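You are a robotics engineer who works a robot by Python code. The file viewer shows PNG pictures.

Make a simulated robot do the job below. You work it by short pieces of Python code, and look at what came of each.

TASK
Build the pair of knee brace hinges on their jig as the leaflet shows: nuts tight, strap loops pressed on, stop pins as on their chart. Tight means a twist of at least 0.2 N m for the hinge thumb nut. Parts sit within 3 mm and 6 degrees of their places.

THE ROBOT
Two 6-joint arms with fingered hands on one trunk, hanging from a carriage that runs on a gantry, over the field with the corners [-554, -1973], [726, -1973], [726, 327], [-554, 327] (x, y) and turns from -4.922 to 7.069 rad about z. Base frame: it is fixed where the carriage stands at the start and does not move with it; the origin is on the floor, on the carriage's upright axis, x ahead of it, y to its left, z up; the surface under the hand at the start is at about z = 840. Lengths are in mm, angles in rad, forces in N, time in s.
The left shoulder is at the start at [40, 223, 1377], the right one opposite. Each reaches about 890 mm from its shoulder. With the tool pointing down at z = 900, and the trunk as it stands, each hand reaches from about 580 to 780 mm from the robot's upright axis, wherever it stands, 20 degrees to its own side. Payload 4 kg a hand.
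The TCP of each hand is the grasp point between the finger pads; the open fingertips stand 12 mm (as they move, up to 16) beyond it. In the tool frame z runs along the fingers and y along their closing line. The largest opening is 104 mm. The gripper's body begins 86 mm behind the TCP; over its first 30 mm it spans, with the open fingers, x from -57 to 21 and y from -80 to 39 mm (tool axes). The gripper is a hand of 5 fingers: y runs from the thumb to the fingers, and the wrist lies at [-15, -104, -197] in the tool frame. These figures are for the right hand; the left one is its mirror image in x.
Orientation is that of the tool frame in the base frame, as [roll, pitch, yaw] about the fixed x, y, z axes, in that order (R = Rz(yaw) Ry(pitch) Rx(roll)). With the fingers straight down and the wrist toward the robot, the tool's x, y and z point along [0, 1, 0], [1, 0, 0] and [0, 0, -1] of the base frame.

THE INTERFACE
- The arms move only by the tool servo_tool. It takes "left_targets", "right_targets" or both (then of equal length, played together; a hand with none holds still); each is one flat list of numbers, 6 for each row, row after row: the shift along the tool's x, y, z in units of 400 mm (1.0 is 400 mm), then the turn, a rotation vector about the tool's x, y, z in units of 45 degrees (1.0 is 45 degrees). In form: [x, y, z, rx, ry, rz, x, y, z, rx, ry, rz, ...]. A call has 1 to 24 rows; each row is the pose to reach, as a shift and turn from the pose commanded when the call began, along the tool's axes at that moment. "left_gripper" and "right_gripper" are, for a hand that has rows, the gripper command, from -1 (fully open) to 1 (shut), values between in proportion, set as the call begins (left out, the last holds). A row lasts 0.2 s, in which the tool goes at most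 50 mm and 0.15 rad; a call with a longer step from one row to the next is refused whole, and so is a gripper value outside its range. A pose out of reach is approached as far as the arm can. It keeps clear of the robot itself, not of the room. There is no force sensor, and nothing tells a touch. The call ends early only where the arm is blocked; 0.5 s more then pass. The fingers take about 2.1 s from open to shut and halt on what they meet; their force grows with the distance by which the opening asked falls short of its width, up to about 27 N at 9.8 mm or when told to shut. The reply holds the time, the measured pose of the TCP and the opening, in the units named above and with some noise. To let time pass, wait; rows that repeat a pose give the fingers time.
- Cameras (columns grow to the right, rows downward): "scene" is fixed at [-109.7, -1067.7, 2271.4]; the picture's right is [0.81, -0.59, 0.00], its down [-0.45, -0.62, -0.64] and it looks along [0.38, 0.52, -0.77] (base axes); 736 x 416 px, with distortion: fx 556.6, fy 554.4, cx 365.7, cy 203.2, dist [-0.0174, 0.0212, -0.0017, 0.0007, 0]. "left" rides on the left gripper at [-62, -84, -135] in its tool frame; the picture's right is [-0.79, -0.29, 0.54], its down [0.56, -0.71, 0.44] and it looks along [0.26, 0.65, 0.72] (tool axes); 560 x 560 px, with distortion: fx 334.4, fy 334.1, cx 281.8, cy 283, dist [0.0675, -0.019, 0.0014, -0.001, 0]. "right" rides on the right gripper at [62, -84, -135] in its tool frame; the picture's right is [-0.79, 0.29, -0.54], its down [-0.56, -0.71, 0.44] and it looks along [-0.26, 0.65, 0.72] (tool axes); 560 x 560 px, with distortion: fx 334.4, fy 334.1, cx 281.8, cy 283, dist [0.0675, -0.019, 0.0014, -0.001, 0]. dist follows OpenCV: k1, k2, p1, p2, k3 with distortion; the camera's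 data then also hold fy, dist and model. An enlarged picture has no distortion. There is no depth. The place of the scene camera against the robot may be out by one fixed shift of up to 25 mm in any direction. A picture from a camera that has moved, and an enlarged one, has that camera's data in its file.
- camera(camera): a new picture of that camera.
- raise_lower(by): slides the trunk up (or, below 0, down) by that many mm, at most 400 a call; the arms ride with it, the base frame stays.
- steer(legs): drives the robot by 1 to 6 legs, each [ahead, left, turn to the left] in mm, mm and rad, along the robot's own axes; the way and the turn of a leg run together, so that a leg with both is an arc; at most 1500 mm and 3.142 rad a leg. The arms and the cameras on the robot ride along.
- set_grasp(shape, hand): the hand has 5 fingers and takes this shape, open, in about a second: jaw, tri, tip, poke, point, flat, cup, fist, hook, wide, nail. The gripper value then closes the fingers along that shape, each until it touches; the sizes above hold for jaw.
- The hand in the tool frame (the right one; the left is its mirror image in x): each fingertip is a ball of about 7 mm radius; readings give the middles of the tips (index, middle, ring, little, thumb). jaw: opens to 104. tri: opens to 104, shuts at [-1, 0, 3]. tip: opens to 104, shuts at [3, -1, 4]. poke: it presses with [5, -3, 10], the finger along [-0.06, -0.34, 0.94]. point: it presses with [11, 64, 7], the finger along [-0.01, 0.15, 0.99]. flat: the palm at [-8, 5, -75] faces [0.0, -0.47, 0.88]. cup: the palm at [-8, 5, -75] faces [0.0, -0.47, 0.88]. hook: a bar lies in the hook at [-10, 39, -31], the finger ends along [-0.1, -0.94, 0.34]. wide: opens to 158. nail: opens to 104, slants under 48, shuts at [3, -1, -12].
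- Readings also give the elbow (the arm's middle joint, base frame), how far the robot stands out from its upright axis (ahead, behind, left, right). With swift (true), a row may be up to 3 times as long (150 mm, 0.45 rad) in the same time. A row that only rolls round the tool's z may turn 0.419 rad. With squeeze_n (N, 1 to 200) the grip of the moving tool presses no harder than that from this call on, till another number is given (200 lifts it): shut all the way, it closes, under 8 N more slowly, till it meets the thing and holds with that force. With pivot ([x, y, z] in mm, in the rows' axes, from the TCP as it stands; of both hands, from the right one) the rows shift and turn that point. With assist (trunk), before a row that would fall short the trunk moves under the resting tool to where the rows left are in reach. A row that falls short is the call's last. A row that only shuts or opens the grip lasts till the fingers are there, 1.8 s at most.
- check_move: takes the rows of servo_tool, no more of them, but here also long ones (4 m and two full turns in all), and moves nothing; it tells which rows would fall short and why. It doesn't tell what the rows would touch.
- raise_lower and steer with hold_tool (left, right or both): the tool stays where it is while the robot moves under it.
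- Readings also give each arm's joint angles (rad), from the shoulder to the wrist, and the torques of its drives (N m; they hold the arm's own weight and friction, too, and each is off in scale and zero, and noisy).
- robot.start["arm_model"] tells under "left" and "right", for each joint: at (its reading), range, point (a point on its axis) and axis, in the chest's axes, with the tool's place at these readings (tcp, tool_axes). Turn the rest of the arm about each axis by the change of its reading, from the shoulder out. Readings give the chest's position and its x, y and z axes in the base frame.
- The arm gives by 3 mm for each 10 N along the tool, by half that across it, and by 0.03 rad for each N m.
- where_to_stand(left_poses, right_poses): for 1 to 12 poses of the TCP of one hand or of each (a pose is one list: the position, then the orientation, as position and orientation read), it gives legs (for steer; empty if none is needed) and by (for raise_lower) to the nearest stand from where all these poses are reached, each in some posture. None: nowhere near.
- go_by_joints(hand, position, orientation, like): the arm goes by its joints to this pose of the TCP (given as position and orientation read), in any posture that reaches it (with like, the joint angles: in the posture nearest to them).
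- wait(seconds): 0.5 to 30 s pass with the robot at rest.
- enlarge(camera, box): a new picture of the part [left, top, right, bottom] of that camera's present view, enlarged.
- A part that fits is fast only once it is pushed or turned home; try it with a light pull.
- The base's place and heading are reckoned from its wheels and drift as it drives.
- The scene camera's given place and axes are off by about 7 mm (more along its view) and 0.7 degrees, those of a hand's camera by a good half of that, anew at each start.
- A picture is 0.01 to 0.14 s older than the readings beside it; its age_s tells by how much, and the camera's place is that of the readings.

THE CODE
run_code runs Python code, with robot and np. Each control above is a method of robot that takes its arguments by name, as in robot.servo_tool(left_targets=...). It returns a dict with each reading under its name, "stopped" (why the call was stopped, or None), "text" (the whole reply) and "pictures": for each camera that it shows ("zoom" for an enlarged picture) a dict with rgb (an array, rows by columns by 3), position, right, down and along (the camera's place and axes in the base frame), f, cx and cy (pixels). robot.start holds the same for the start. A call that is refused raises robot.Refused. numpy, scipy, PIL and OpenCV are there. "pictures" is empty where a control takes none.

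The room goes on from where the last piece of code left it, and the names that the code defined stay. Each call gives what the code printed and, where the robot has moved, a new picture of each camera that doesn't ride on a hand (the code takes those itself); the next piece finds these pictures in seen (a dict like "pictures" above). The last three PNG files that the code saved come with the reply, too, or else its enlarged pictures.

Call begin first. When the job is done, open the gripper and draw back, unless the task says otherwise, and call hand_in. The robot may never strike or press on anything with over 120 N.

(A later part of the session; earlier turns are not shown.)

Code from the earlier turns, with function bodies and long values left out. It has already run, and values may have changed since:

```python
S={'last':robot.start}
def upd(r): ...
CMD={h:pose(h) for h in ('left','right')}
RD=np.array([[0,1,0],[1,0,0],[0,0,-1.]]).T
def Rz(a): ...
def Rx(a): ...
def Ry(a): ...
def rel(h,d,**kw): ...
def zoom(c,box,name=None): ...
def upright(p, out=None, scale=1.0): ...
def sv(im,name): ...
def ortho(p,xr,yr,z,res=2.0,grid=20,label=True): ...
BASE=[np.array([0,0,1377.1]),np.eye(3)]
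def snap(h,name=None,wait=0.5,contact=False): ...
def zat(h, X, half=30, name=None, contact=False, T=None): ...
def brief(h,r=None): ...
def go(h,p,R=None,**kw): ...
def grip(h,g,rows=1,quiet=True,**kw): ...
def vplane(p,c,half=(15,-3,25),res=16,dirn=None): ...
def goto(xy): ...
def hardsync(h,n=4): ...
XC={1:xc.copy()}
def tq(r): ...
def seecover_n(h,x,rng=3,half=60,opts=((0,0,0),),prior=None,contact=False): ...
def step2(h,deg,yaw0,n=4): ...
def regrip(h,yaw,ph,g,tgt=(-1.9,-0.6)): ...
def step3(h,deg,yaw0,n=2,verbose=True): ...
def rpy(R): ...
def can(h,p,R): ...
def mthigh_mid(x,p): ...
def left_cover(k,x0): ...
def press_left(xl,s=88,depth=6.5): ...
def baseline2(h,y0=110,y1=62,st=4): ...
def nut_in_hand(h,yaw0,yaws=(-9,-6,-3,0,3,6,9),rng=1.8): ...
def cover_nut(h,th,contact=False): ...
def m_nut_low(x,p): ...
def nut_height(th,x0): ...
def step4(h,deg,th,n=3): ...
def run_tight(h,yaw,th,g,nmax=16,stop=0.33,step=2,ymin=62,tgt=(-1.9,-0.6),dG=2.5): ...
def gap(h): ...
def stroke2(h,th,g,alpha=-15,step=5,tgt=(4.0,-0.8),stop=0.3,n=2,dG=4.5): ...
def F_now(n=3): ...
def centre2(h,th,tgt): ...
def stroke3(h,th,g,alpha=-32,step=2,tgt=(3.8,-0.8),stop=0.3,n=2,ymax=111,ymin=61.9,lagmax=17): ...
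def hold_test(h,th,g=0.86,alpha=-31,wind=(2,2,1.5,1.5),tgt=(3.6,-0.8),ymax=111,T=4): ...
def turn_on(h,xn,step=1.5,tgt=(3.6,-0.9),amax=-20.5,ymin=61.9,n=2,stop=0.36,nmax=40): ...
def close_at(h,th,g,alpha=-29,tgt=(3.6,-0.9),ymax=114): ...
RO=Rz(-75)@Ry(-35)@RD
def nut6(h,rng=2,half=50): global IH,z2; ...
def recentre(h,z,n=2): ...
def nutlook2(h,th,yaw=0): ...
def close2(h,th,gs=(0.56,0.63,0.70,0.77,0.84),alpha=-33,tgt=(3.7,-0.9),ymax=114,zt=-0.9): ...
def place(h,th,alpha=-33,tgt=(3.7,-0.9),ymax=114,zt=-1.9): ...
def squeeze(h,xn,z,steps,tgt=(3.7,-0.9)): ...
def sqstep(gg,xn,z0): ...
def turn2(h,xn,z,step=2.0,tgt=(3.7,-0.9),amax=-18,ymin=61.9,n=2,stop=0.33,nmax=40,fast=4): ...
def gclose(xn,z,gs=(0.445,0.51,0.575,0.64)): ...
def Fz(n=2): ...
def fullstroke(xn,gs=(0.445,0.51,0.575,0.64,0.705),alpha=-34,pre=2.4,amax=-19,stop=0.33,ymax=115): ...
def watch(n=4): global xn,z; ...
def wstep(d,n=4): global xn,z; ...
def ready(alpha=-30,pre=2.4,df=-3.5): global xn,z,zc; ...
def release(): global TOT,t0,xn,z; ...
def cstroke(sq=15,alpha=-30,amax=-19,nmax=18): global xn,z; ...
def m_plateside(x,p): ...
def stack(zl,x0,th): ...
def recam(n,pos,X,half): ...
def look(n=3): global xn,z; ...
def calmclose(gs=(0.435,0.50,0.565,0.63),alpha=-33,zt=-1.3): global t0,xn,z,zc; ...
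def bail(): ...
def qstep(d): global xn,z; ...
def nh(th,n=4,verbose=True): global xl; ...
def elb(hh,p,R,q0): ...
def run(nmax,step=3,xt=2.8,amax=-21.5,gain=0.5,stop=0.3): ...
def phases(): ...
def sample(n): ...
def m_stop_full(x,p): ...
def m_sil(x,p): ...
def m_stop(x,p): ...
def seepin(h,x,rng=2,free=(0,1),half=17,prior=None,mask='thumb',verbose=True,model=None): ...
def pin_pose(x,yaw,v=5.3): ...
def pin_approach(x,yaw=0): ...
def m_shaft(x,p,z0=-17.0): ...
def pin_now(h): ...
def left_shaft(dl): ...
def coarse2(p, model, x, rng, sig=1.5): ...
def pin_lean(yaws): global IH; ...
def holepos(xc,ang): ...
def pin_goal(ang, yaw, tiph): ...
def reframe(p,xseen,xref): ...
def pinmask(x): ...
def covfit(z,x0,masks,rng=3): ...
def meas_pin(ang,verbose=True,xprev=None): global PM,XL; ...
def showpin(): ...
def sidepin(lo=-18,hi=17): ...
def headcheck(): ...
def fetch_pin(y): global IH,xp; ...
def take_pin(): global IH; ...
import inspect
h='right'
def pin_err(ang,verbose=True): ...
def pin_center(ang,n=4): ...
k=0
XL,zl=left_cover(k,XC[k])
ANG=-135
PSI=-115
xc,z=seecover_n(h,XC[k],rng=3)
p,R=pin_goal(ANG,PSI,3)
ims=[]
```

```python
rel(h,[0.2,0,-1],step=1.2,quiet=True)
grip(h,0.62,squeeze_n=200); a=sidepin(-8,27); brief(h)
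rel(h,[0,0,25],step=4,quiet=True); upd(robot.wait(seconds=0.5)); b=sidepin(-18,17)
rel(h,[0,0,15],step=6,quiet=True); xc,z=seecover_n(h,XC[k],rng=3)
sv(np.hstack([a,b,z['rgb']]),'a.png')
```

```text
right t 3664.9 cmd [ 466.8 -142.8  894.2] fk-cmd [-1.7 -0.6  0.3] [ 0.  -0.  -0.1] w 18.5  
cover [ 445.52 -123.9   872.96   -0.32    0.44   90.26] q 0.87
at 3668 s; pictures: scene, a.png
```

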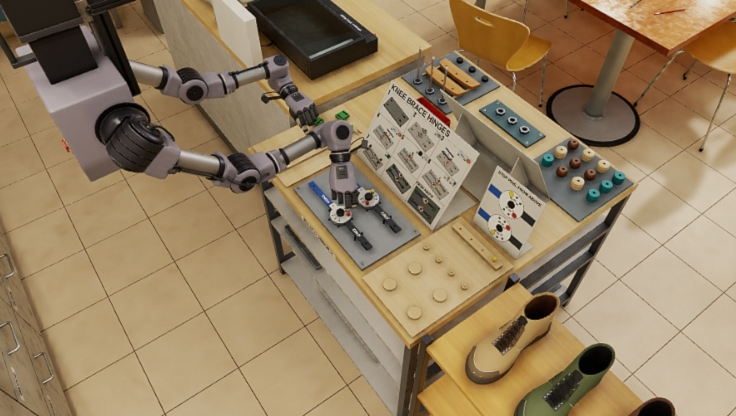

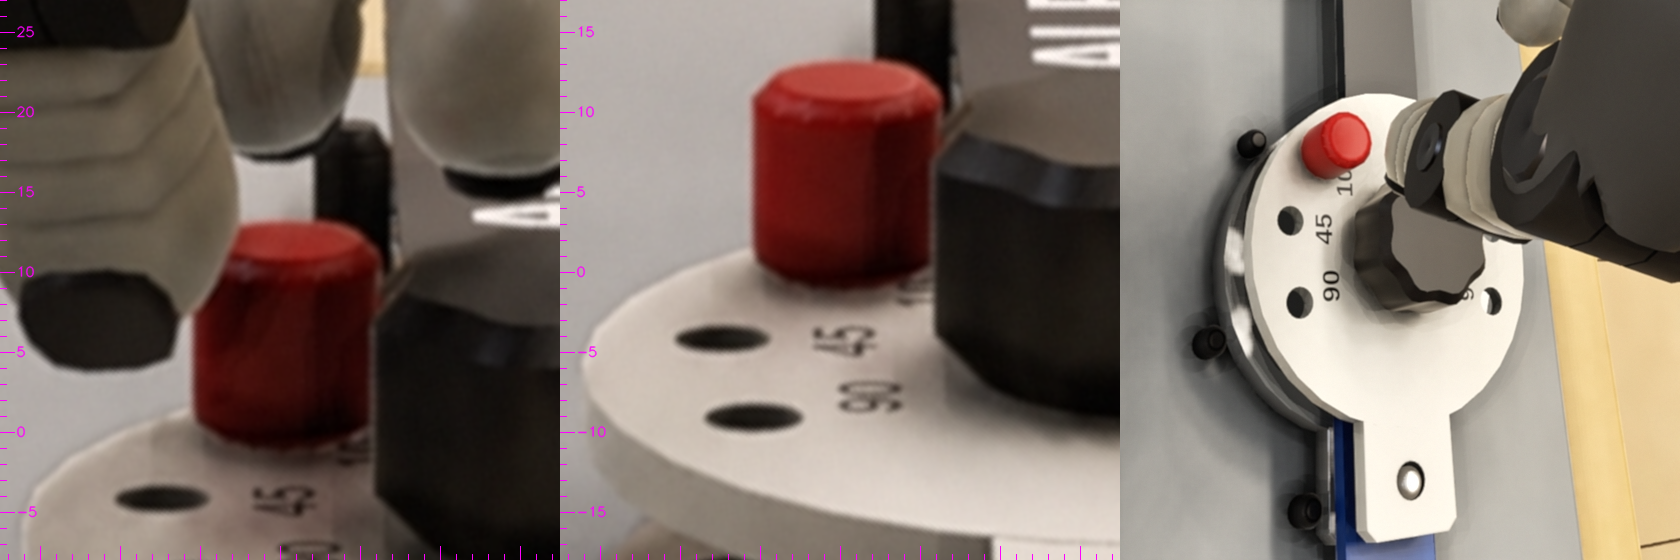

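```python
rel(h,[0,0,max(0,950-CMD[h][0][2])],step=15,quiet=True)
go('left',BASE[0]*[1,1,0]+[455,140,985],RO,quiet=True)
go(h,BASE[0]*[1,1,0]+[530,-320,950],Rz(0)@RD@Rx(-2),quiet=True); grip(h,0.58,squeeze_n=200)
print({a:b for a,b in S['last'].items() if 'elbow' in a},BASE[0])
```

```text
{'left_elbow': [34.4, 530.9, 1054.4], 'right_elbow': [52.1, -83.0, 1046.4]} [ -66.3  199.5 1377.1]
at 3676 s; pictures: scene
```

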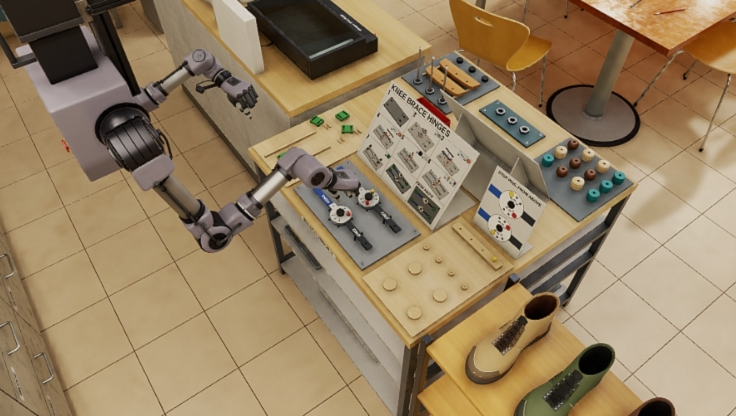

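```python
goto([BASE[0][0],-232]); goto([135,-232]); hardsync(h,3)
xp=pin_approach(np.r_[719.4,-537.3,880,0,0,0])
```

```text
base [ -63.5 -231.4 1377.1] 0.16
base [ 130.7 -231.8 1377.1] 0.06
fit [ 719.71 -536.49  880.      0.      0.      0.  ] n 67 good 0.97 med 0.06
fit [ 720.29 -537.07  880.03    0.      0.      0.  ] n 57 good 0.98 med 0.052
fit [ 720.5  -537.76  880.03    0.      0.      0.  ] n 78 good 0.9 med 0.078
[[ 19.1   8.3  -6.1]
 [ 19.4  -8.1  -5.8]
 [-17.9   1.8  -5.3]] inh [-2.3 -0.8 -1.8]
at 3689 s; pictures: scene, a.png
```

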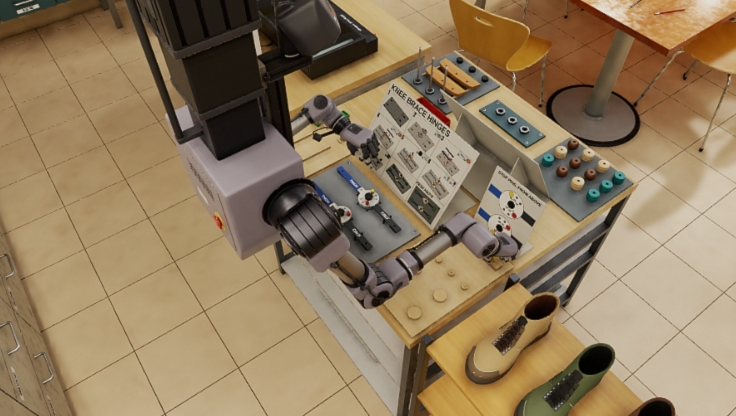

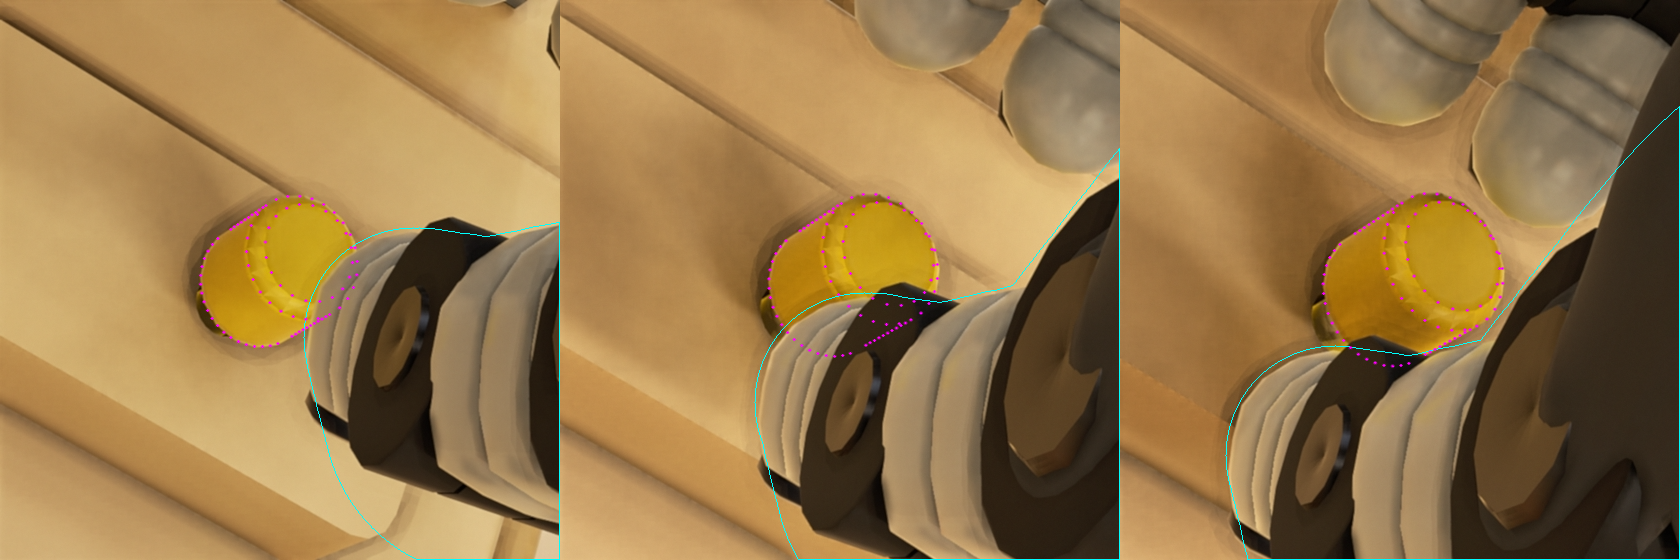

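```python
rel(h,[0.2,-0.6,0],quiet=True); take_pin(); print(gap(h))
```

```text
grip 1.0 w 2.1 [[5.8, 9.9, 4.0], [-9.9, 10.2, 4.1], [-26.9, -4.0, -65.6], [-42.5, -7.7, -70.0], [-0.2, -8.9, 4.6]]
[[5.8, 9.9, 4.0], [-10.1, 9.7, 4.9], [-26.9, -4.0, -65.6], [-42.5, -7.7, -70.0], [-0.2, -8.9, 4.6]]
18.7
at 3696 s; pictures: scene, b.png
```

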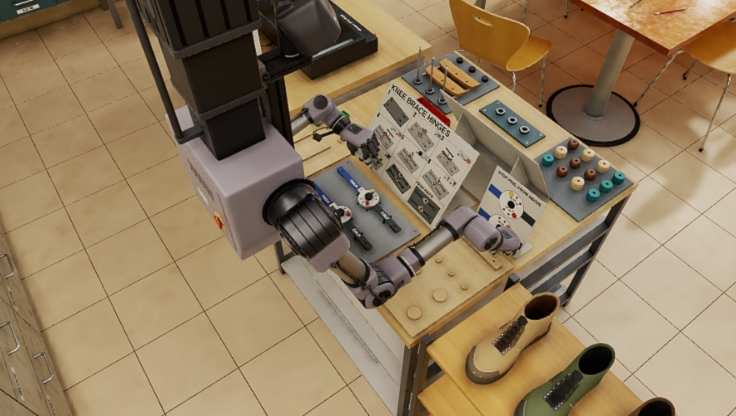

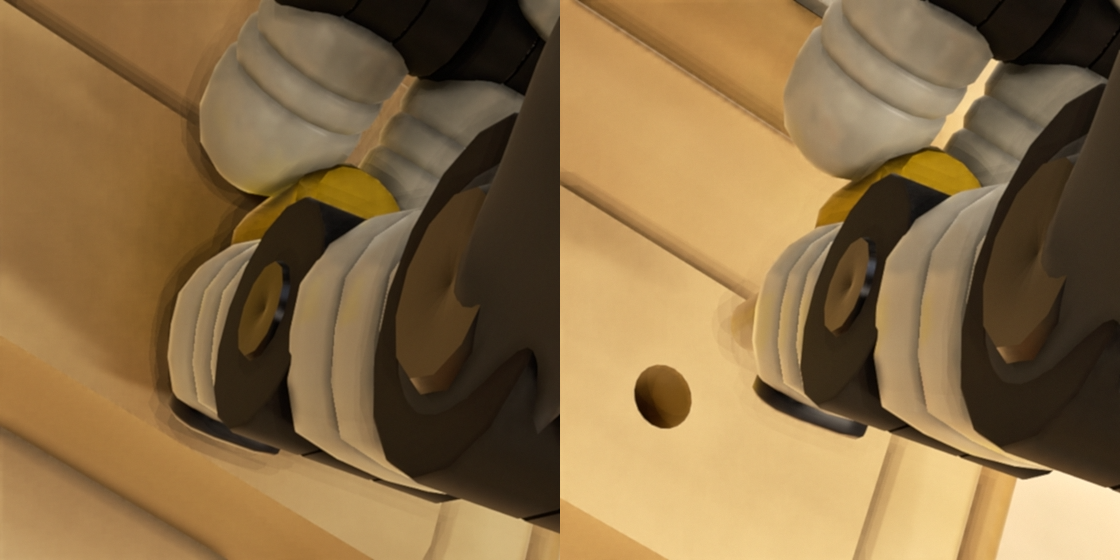

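```python
k=0
rel(h,[0,0,35],quiet=True)
go(h,BASE[0]*[1,1,0]+[530,-340,943],quiet=True)
goto([-109,BASE[0][1]]); goto([-109,228]); hardsync(h,3)
print(BASE[0],CMD[h][0],gap(h))
go('left',BASE[0]*[1,1,0]+[560,-20,945],Rz(-85)@Ry(-35)@RD,quiet=True); hardsync('left',2)
xc,z=seecover_n(h,XC[k],rng=5); XC[k]=np.r_[xc[:3],0,0,xc[5]]
XL,zl=left_cover(k,XC[k]); print(XL,S['q'],zl['position'])
sv(np.hstack([z['ov'],zl['ov']]),'b.png')
ims=pin_lean([-25,10,45,85])
sv(np.vstack([np.hstack(ims[:2]),np.hstack(ims[2:])]),'a.png')
```

```text
base [-108.1 -232.1 1377.1] 0.15
base [-108.3  221.7 1377.1] 0.07
[-108.3  221.7 1377.1] [ 421.587 -116.745  942.638] 18.7
cover [ 445.13 -124.12  873.72    0.06    0.1    90.28] q 0.97
fit [ 444.56 -122.5   872.19    0.08    0.27   90.19] n 179 good 0.94 med 0.061
[ 444.56  -122.495  872.187    0.084    0.268   90.191] 0.9441340782122905 [ 379.123  339.154 1006.863]
-25 q 1.0 lean 2.42
10 q 1.0 lean 2.96
45 q 1.0 lean 3.39
85 q 1.0 lean 0.75
axis in tool [ 0.58 -5.17] res [-0.09 -0.28  0.54 -0.37] tip [-2.18  0.15 29.64] res [-0.27  0.23  0.42 -0.49 -0.23  0.25 -0.03  0.01]
top in tool [-2.48  2.92 -1.03]
at 3716 s; pictures: scene, b.png, a.png
```

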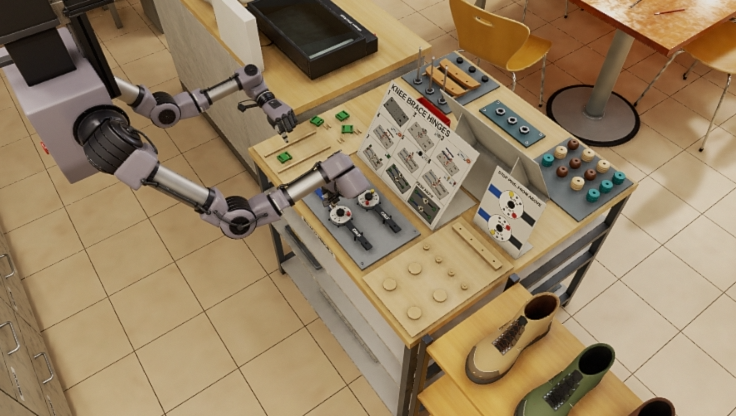

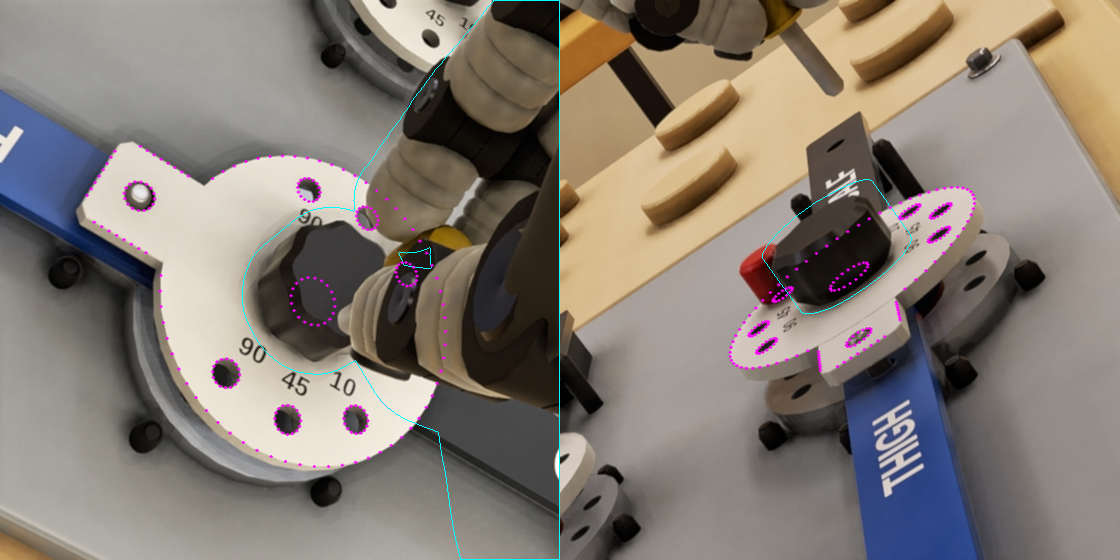

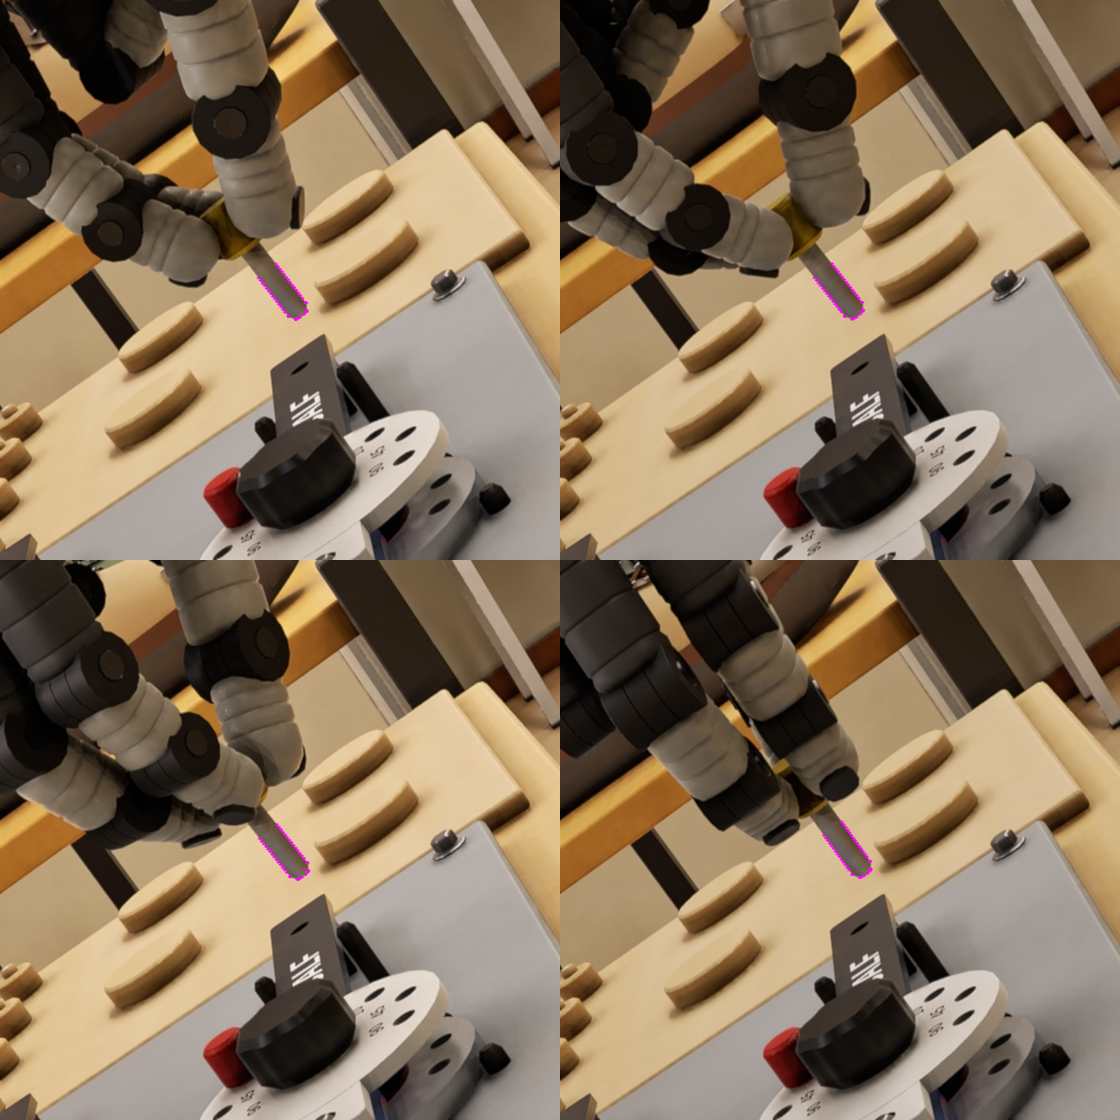

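```python
ANG=65;PSI=85
print(holepos(XC[k],ANG)-XC[k][:3])
p,R=pin_goal(ANG,PSI,25); go(h,p,R,quiet=True,step=10)
xc,z=seecover_n(h,XC[k],rng=3); XC[k]=np.r_[xc[:3],0,0,xc[5]]
p,R=pin_goal(ANG,PSI,3.5); go(h,p,R,quiet=True,step=5); upd(robot.wait(seconds=0.5))
e,d,tr=pin_center(ANG); showpin(); print(S['last']['right_fingertips'])
```

```text
[-23.527  10.829   0.   ]
cover [ 445.11 -123.75  873.18    0.13   -0.05   90.37] q 0.81
left: tip-hole [0.41 0.04 2.85] lean [ 4.7 -0.6] q 0.75 | right prior tip-hole [0.18 0.34 3.01] qcov 0.98 0.95
e [0.38 0.34]
left: tip-hole [-0.49 -0.8   2.8 ] lean [-0.1 -0.6] q 0.95 | right prior tip-hole [-0.47 -0.58  2.92] qcov 0.98 0.95
e [-0.52 -0.58]
left: tip-hole [0.44 0.09 2.81] lean [ 4.7 -0.7] q 0.75 | right prior tip-hole [0.21 0.36 2.93] qcov 0.98 0.96
e [0.41 0.36]
left: tip-hole [-1.28 -0.92  2.77] lean [-2.5 -0.4] q 0.86 | right prior tip-hole [-0.46 -0.51  2.75] qcov 0.98 0.95
e [-1.32 -0.51]
[[6.0, 9.9, 4.3], [-10.1, 9.7, 4.9], [-26.9, -4.0, -65.6], [-42.6, -7.3, -70.5], [0.2, -9.7, 3.1]]
at 3723 s; pictures: scene, a.png
```

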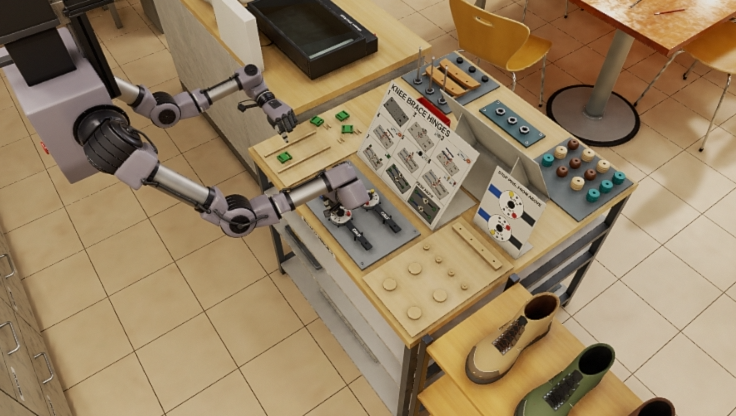

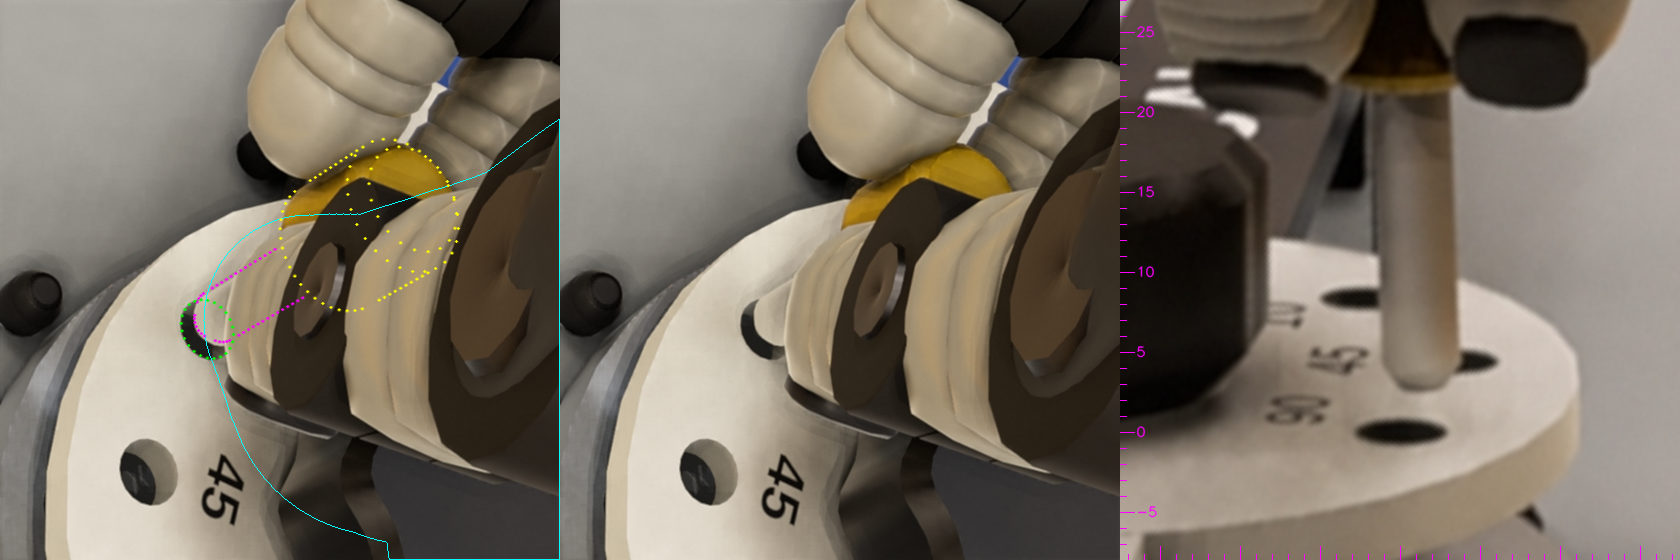

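```python
ims=[]
for i in range(3):
    e,d,tr=pin_err(ANG); ims.append(vplane(PM['b'],PM['H'],half=(17.5,-8,27))); print(e.round(2),S['last']['right_fingertips']); upd(robot.wait(seconds=0.7))
showpin(); sv(np.hstack(ims),'b.png')
```

```text
left: tip-hole [ 1.12 -0.    2.76] lean [ 0.3 -0.2] q 0.89 | right prior tip-hole [1.27 0.16 2.88] qcov 0.98 0.94
[1.11 0.16] [[6.0, 9.9, 4.3], [-10.1, 9.7, 4.9], [-26.9, -4.0, -65.6], [-42.6, -7.3, -70.5], [0.2, -9.7, 3.1]]
left: tip-hole [ 1.03 -0.07  2.67] lean [ 0.2 -0.2] q 0.91 | right prior tip-hole [1.17 0.11 2.75] qcov 0.98 0.95
[1.01 0.11] [[6.0, 9.9, 4.3], [-10.1, 9.7, 4.9], [-26.9, -4.0, -65.6], [-42.6, -7.3, -70.5], [0.2, -9.7, 3.1]]
left: tip-hole [ 1.09 -0.04  2.72] lean [ 0.4 -0.1] q 0.89 | right prior tip-hole [1.19 0.07 2.82] qcov 0.98 0.95
[1.08 0.07] [[6.0, 9.9, 4.3], [-10.1, 9.7, 4.9], [-26.9, -4.0, -65.6], [-42.6, -7.3, -70.5], [0.2, -9.7, 3.1]]
at 3725 s; pictures: scene, a.png, b.png
```

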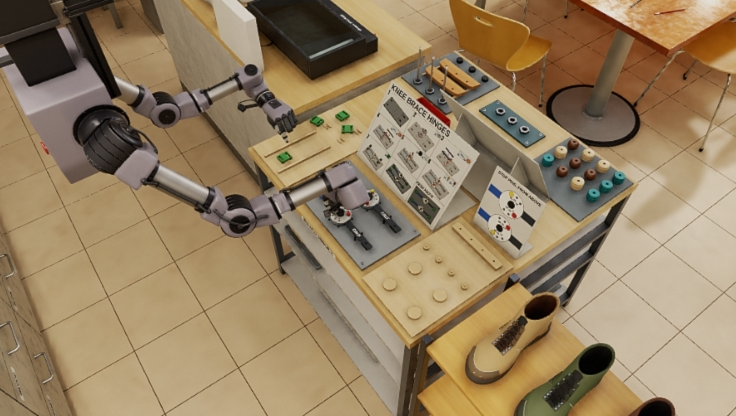

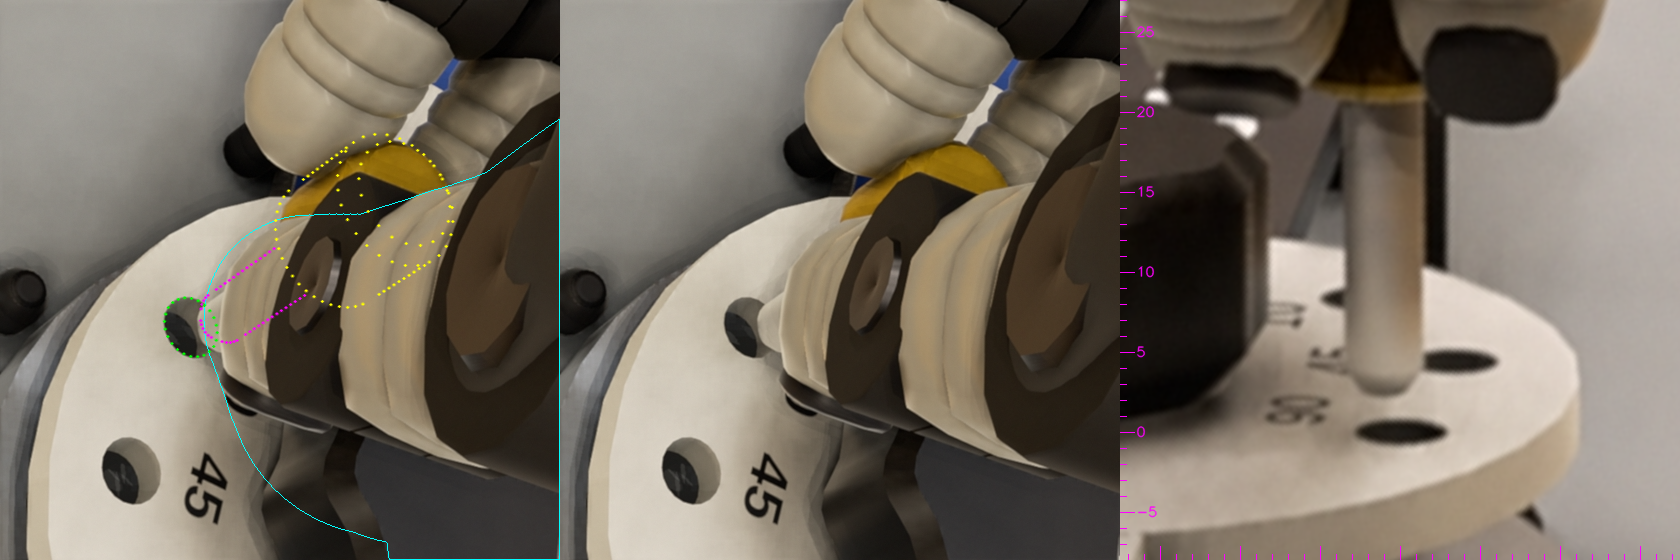

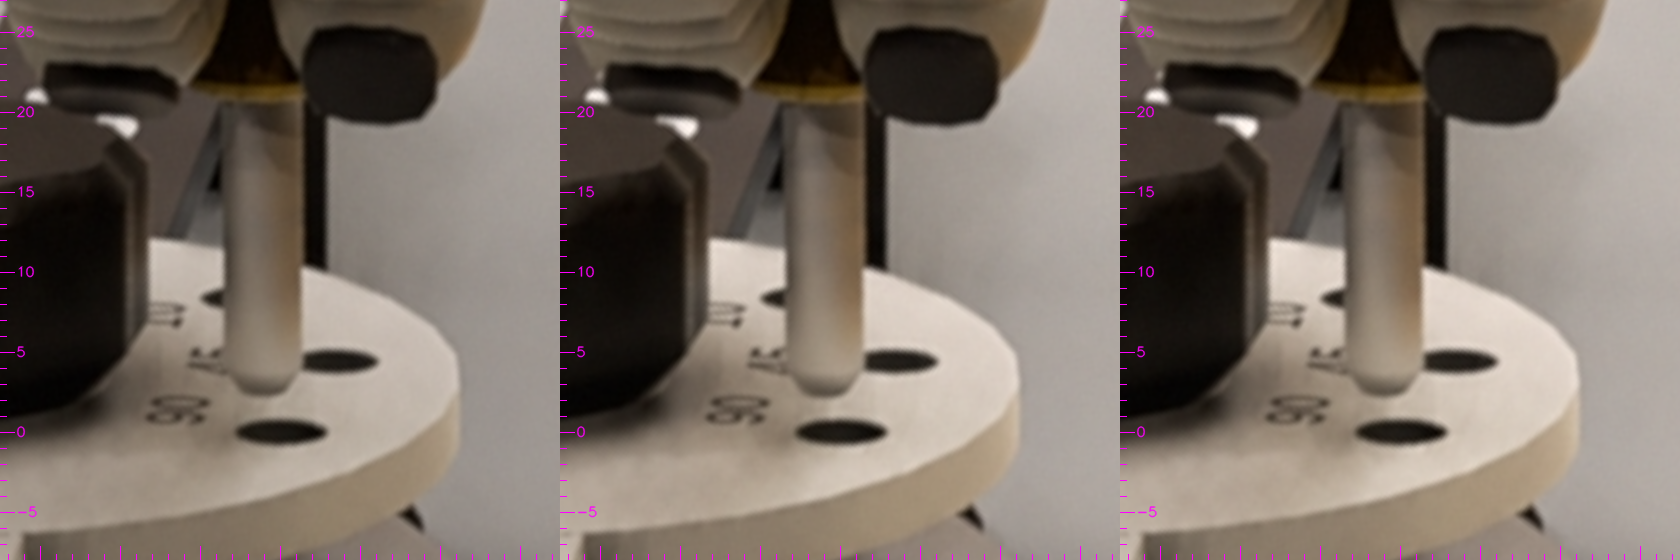

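```python
rel(h,[-0.85,0.1,-1.0],quiet=True,step=0.7); upd(robot.wait(seconds=1))
e,d,tr=pin_err(ANG); print(e); showpin()
```

```text
left: tip-hole [-0.73  0.56  1.2 ] lean [-1.4  0.4] q 0.77 | right prior tip-hole [0.42 0.74 1.82] qcov 0.98 0.95
[-0.745  0.736]
at 3726 s; pictures: scene, a.png
```

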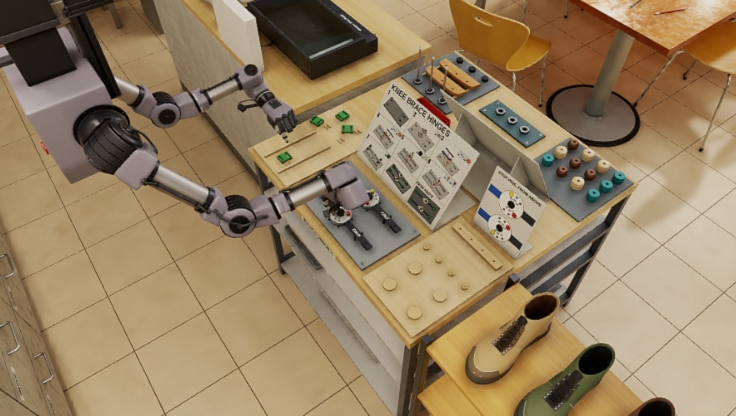

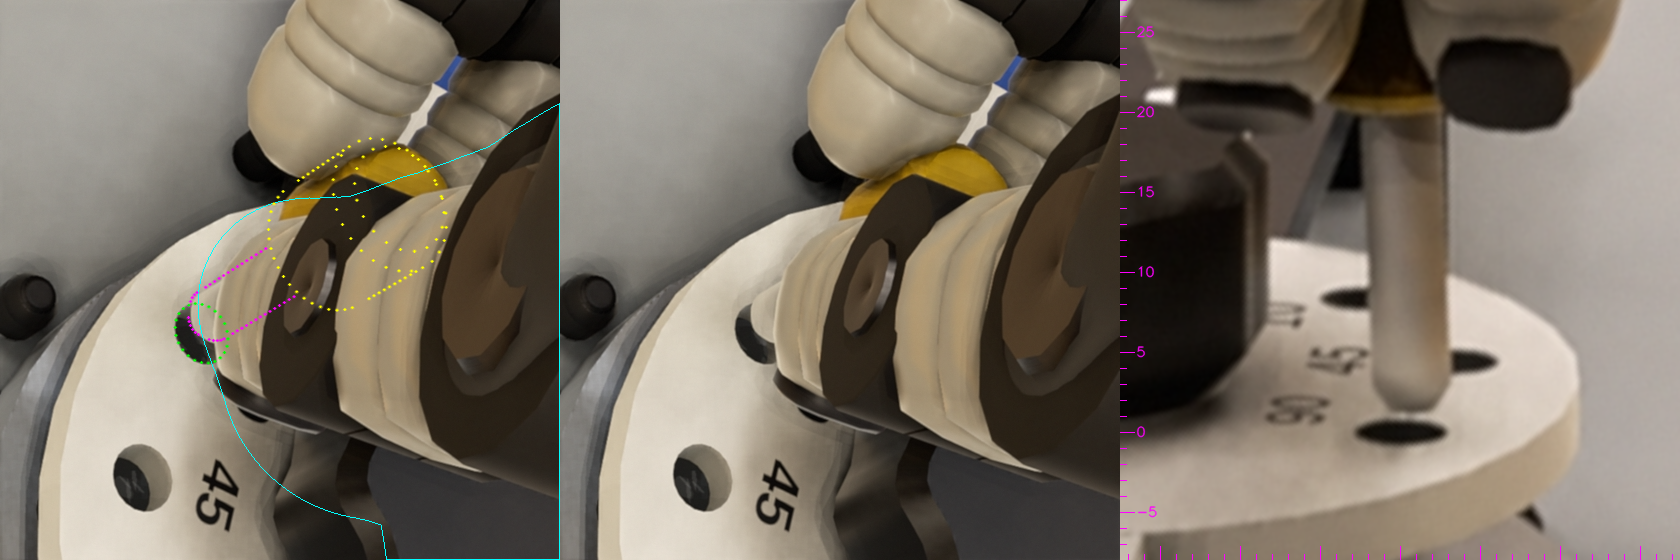

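```python
rel(h,[0.15,-0.45,0],quiet=True)
ims=[]
for dz in (-2.5,-2,-2):
    rel(h,[0,0,dz],step=1.0,quiet=True); upd(robot.wait(seconds=0.5)); brief(h); ims.append(sidepin(-5,30))
sv(np.hstack(ims),'a.png')
```

```text
right t 3728.1 cmd [ 419.2 -115.5  902.7] fk-cmd [ 0.4 -0.3 -1.7] [-0.2  0.1 -0. ] w 2.6  
right t 3729.3 cmd [ 419.2 -115.5  900.7] fk-cmd [ 0.1  0.1 -2.1] [-0.2  0.1 -0.1] w 2.6  
right t 3730.5 cmd [ 419.2 -115.5  898.7] fk-cmd [ 0.6 -0.7 -0.6] [-0.2  0.  -0.1] w 1.8
at 3731 s; pictures: scene, a.png
```

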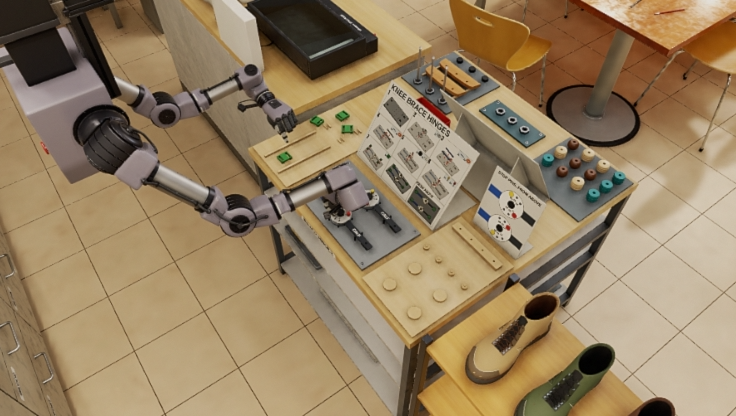

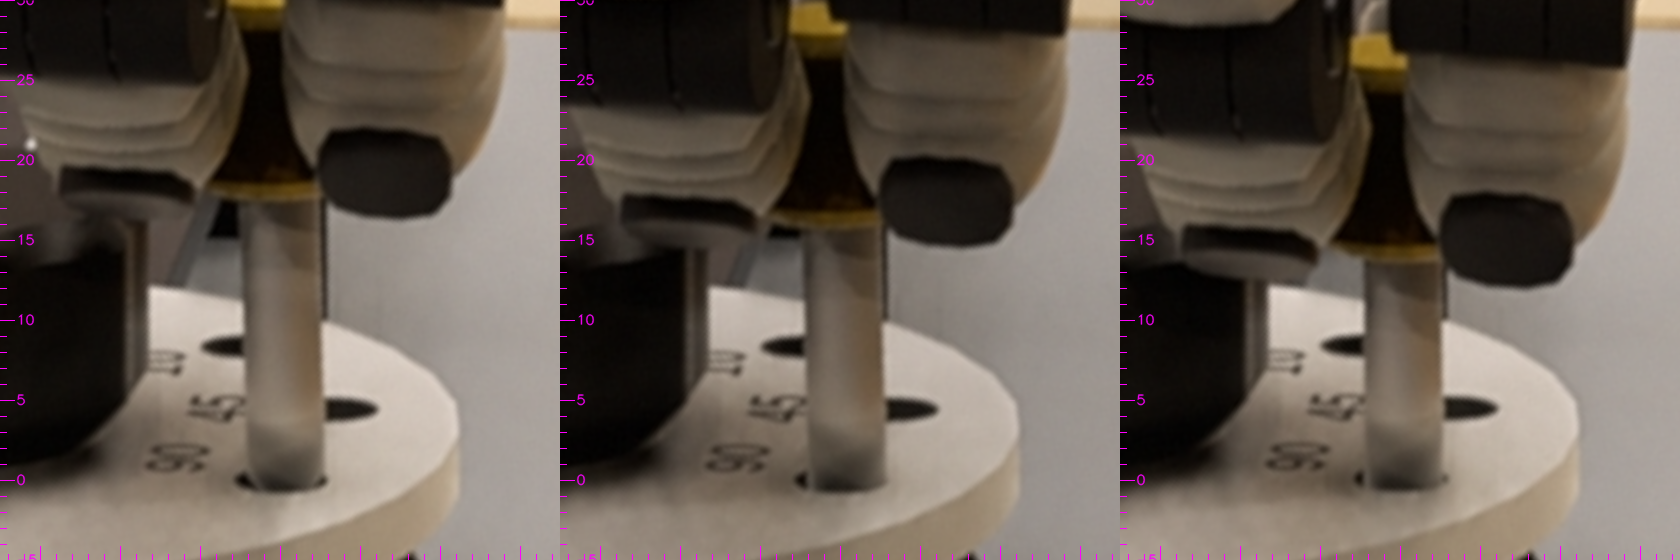

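```python
rel(h,[0,0,-2.2],step=1.1,quiet=True)
grip(h,0.62,squeeze_n=200); a=sidepin(-8,27); brief(h)
rel(h,[0,0,25],step=4,quiet=True); upd(robot.wait(seconds=0.5)); b=sidepin(-18,17)
rel(h,[0,0,15],step=6,quiet=True); xc,z=seecover_n(h,XC[k],rng=3)
sv(np.hstack([a,b,z['rgb']]),'a.png')
```

```text
right t 3733.3 cmd [ 419.2 -115.5  896.5] fk-cmd [ 0.2 -0.7 -1.4] [-0.2  0.1 -0.1] w 19.5  
cover [ 445.22 -123.59  873.89    0.18   -0.15   90.39] q 0.8
at 3736 s; pictures: scene, a.png
```

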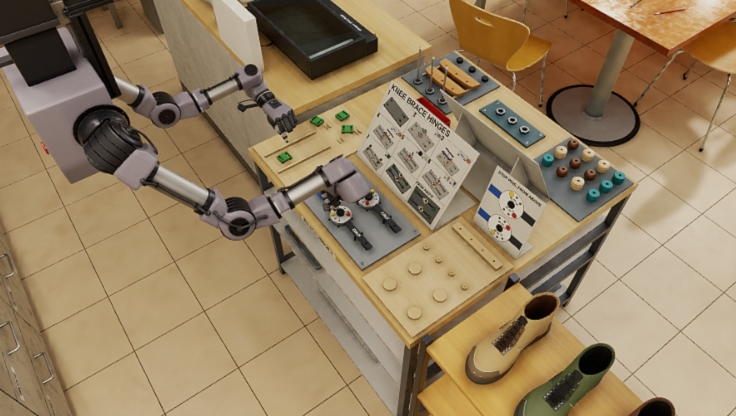

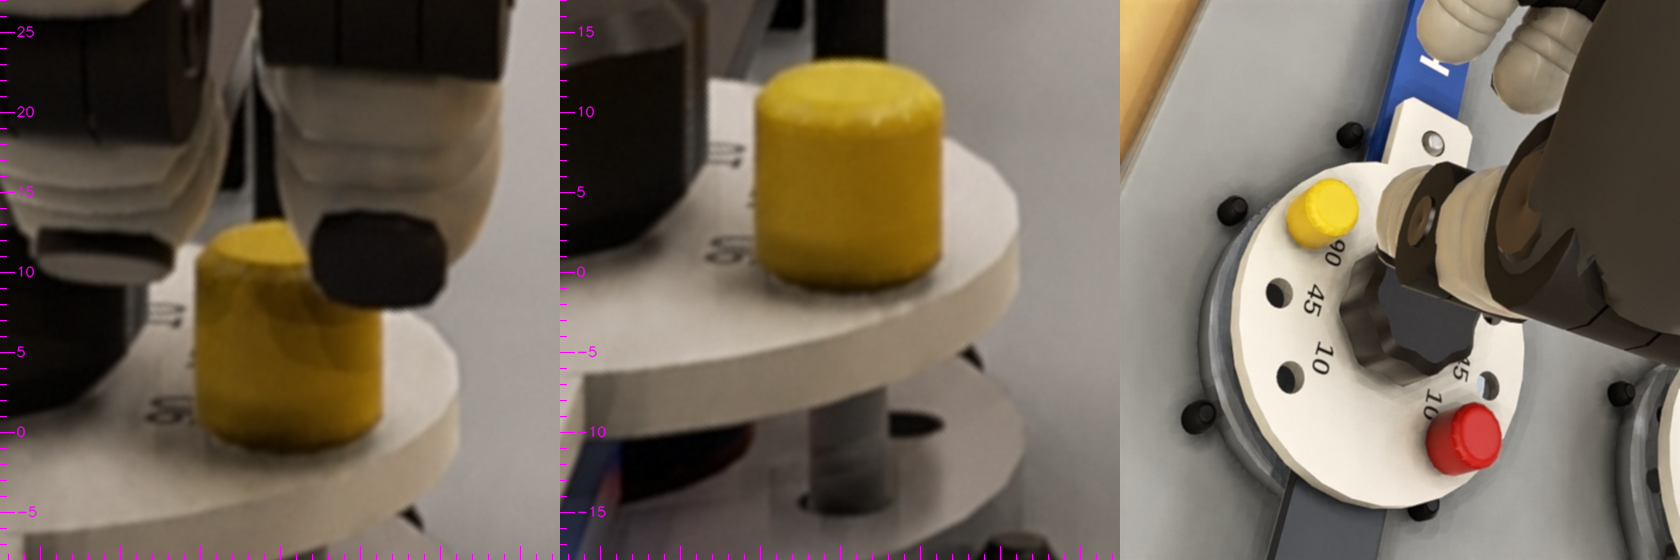

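```python
rel(h,[0,0,25],step=10,quiet=True)
go(h,BASE[0]*[1,1,0]+[560,-360,990],Rz(0)@Ry(-25)@RD,quiet=True)
upd(robot.set_grasp(shape='poke',hand=h)); upd(robot.wait(seconds=1)); print(S['last']['right_fingertips'])
z=snap(h); sv(z['rgb'],'a.png')
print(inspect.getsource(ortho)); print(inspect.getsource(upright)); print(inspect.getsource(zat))
```

```text
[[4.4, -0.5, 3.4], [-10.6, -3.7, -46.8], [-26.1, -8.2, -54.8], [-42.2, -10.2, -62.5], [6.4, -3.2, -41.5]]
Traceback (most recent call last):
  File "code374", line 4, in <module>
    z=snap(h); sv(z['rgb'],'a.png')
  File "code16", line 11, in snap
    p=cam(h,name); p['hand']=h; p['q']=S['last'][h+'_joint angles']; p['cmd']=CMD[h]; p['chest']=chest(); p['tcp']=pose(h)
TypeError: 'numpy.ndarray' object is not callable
at 3743 s; pictures: scene
```

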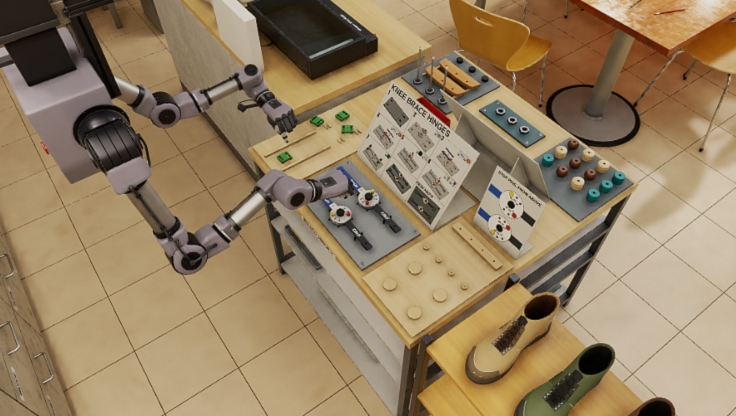

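```python
import linecache,re
def findsrc(name):
    out=[]
    for fn in list(linecache.cache):
        if fn.startswith('code'):
            L=linecache.getlines(fn)
            for i,l in enumerate(L):
                if l.startswith('def '+name+'('): out.append((fn,''.join(inspect.getblock(L[i:]))))
    return out
for a,b in findsrc('cam'): print(a,b)
defs=set()
for fn in list(linecache.cache):
    if fn.startswith('code'):
        for l in linecache.getlines(fn):
            m=re.match(r'def (\w+)\(',l)
            if m: defs.add(m.group(1))
print([n for n in defs if not callable(globals().get(n))])
```

```text
code3 def cam(c,name=None):
    r=robot.camera(camera=c); p=r['pictures'][c]
    if name: save(p,name)
    return p

['cam']
at 3743 s; pictures: none, as the robot has not moved
```

```python
exec(findsrc('cam')[0][1])
z=snap(h); sv(z['rgb'],'a.png')
```

```text
at 3744 s; pictures: scene, a.png
```

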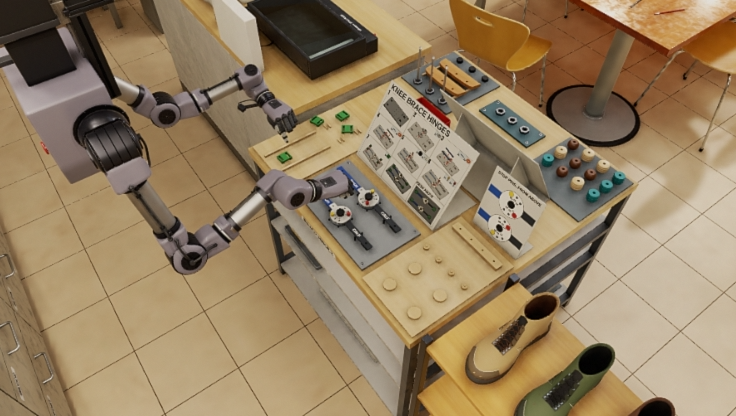

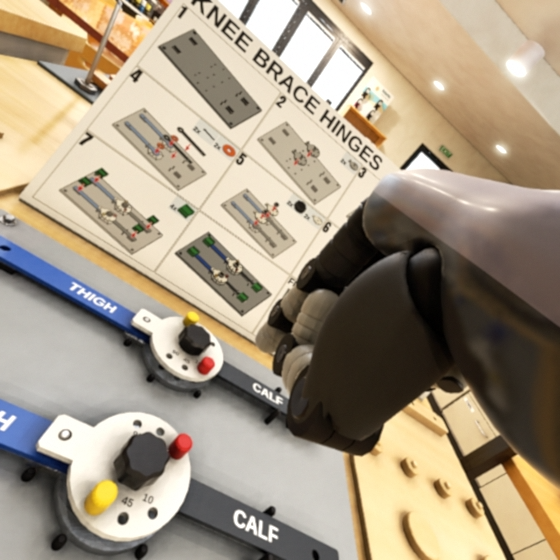

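```python
a=upright(zoom(h,[55,135,195,275]),out=800,scale=1.4); b=upright(zoom(h,[165,210,285,330]),out=800,scale=1.4)
sv(np.hstack([a,b]),'a.png')
```

```text
at 3744 s; pictures: a.png
```

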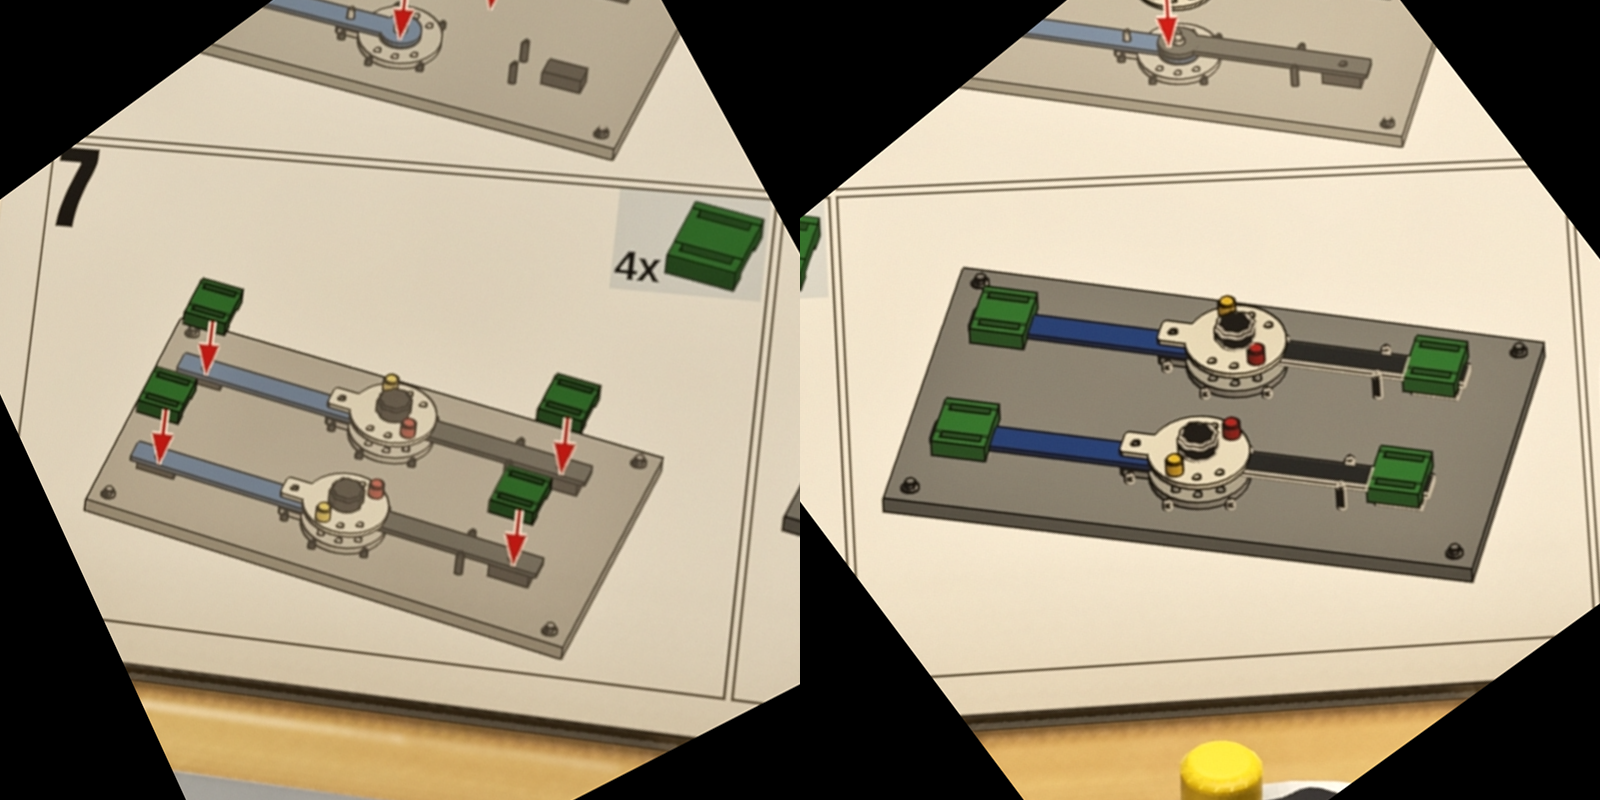

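```python
def tiploc(h,n=3):
    P=[]
    for i in range(n): upd(robot.wait(seconds=0.5)); P.append(S['last'][h+'_fingertips'][0])
    return np.mean(P,0)
R=Rz(0)@RD
go(h,holepos(XC[0],65)+[0,0,11.3+7+35]-R@[4.6,-2,3],R,quiet=True); grip(h,1.0,squeeze_n=200); BR=tiploc(h); print(BR,S['last']['right_fingertips'])
xc,z=seecover_n(h,XC[0],rng=3); XC[0]=np.r_[xc[:3],0,0,xc[5]]
go(h,holepos(XC[0],65)+[0,0,11.3+7+4]-R@BR,R,quiet=True,step=8); upd(robot.wait(seconds=0.5))
PM['H']=holepos(XC[0],65); a=sidepin(-3,32); b=zat(h,PM['H']+[0,0,11],22)['rgb']; sv(np.hstack([a,b]),'a.png')
```

```text
[ 4.4 -0.5  3.4] [[4.4, -0.5, 3.4], [-10.6, -3.7, -46.8], [-26.0, -8.3, -56.8], [-42.2, -10.2, -62.5], [6.4, -3.2, -41.5]]
cover [ 445.   -123.43  873.99   -0.04    0.06   90.43] q 0.89
at 3749 s; pictures: scene, a.png
```

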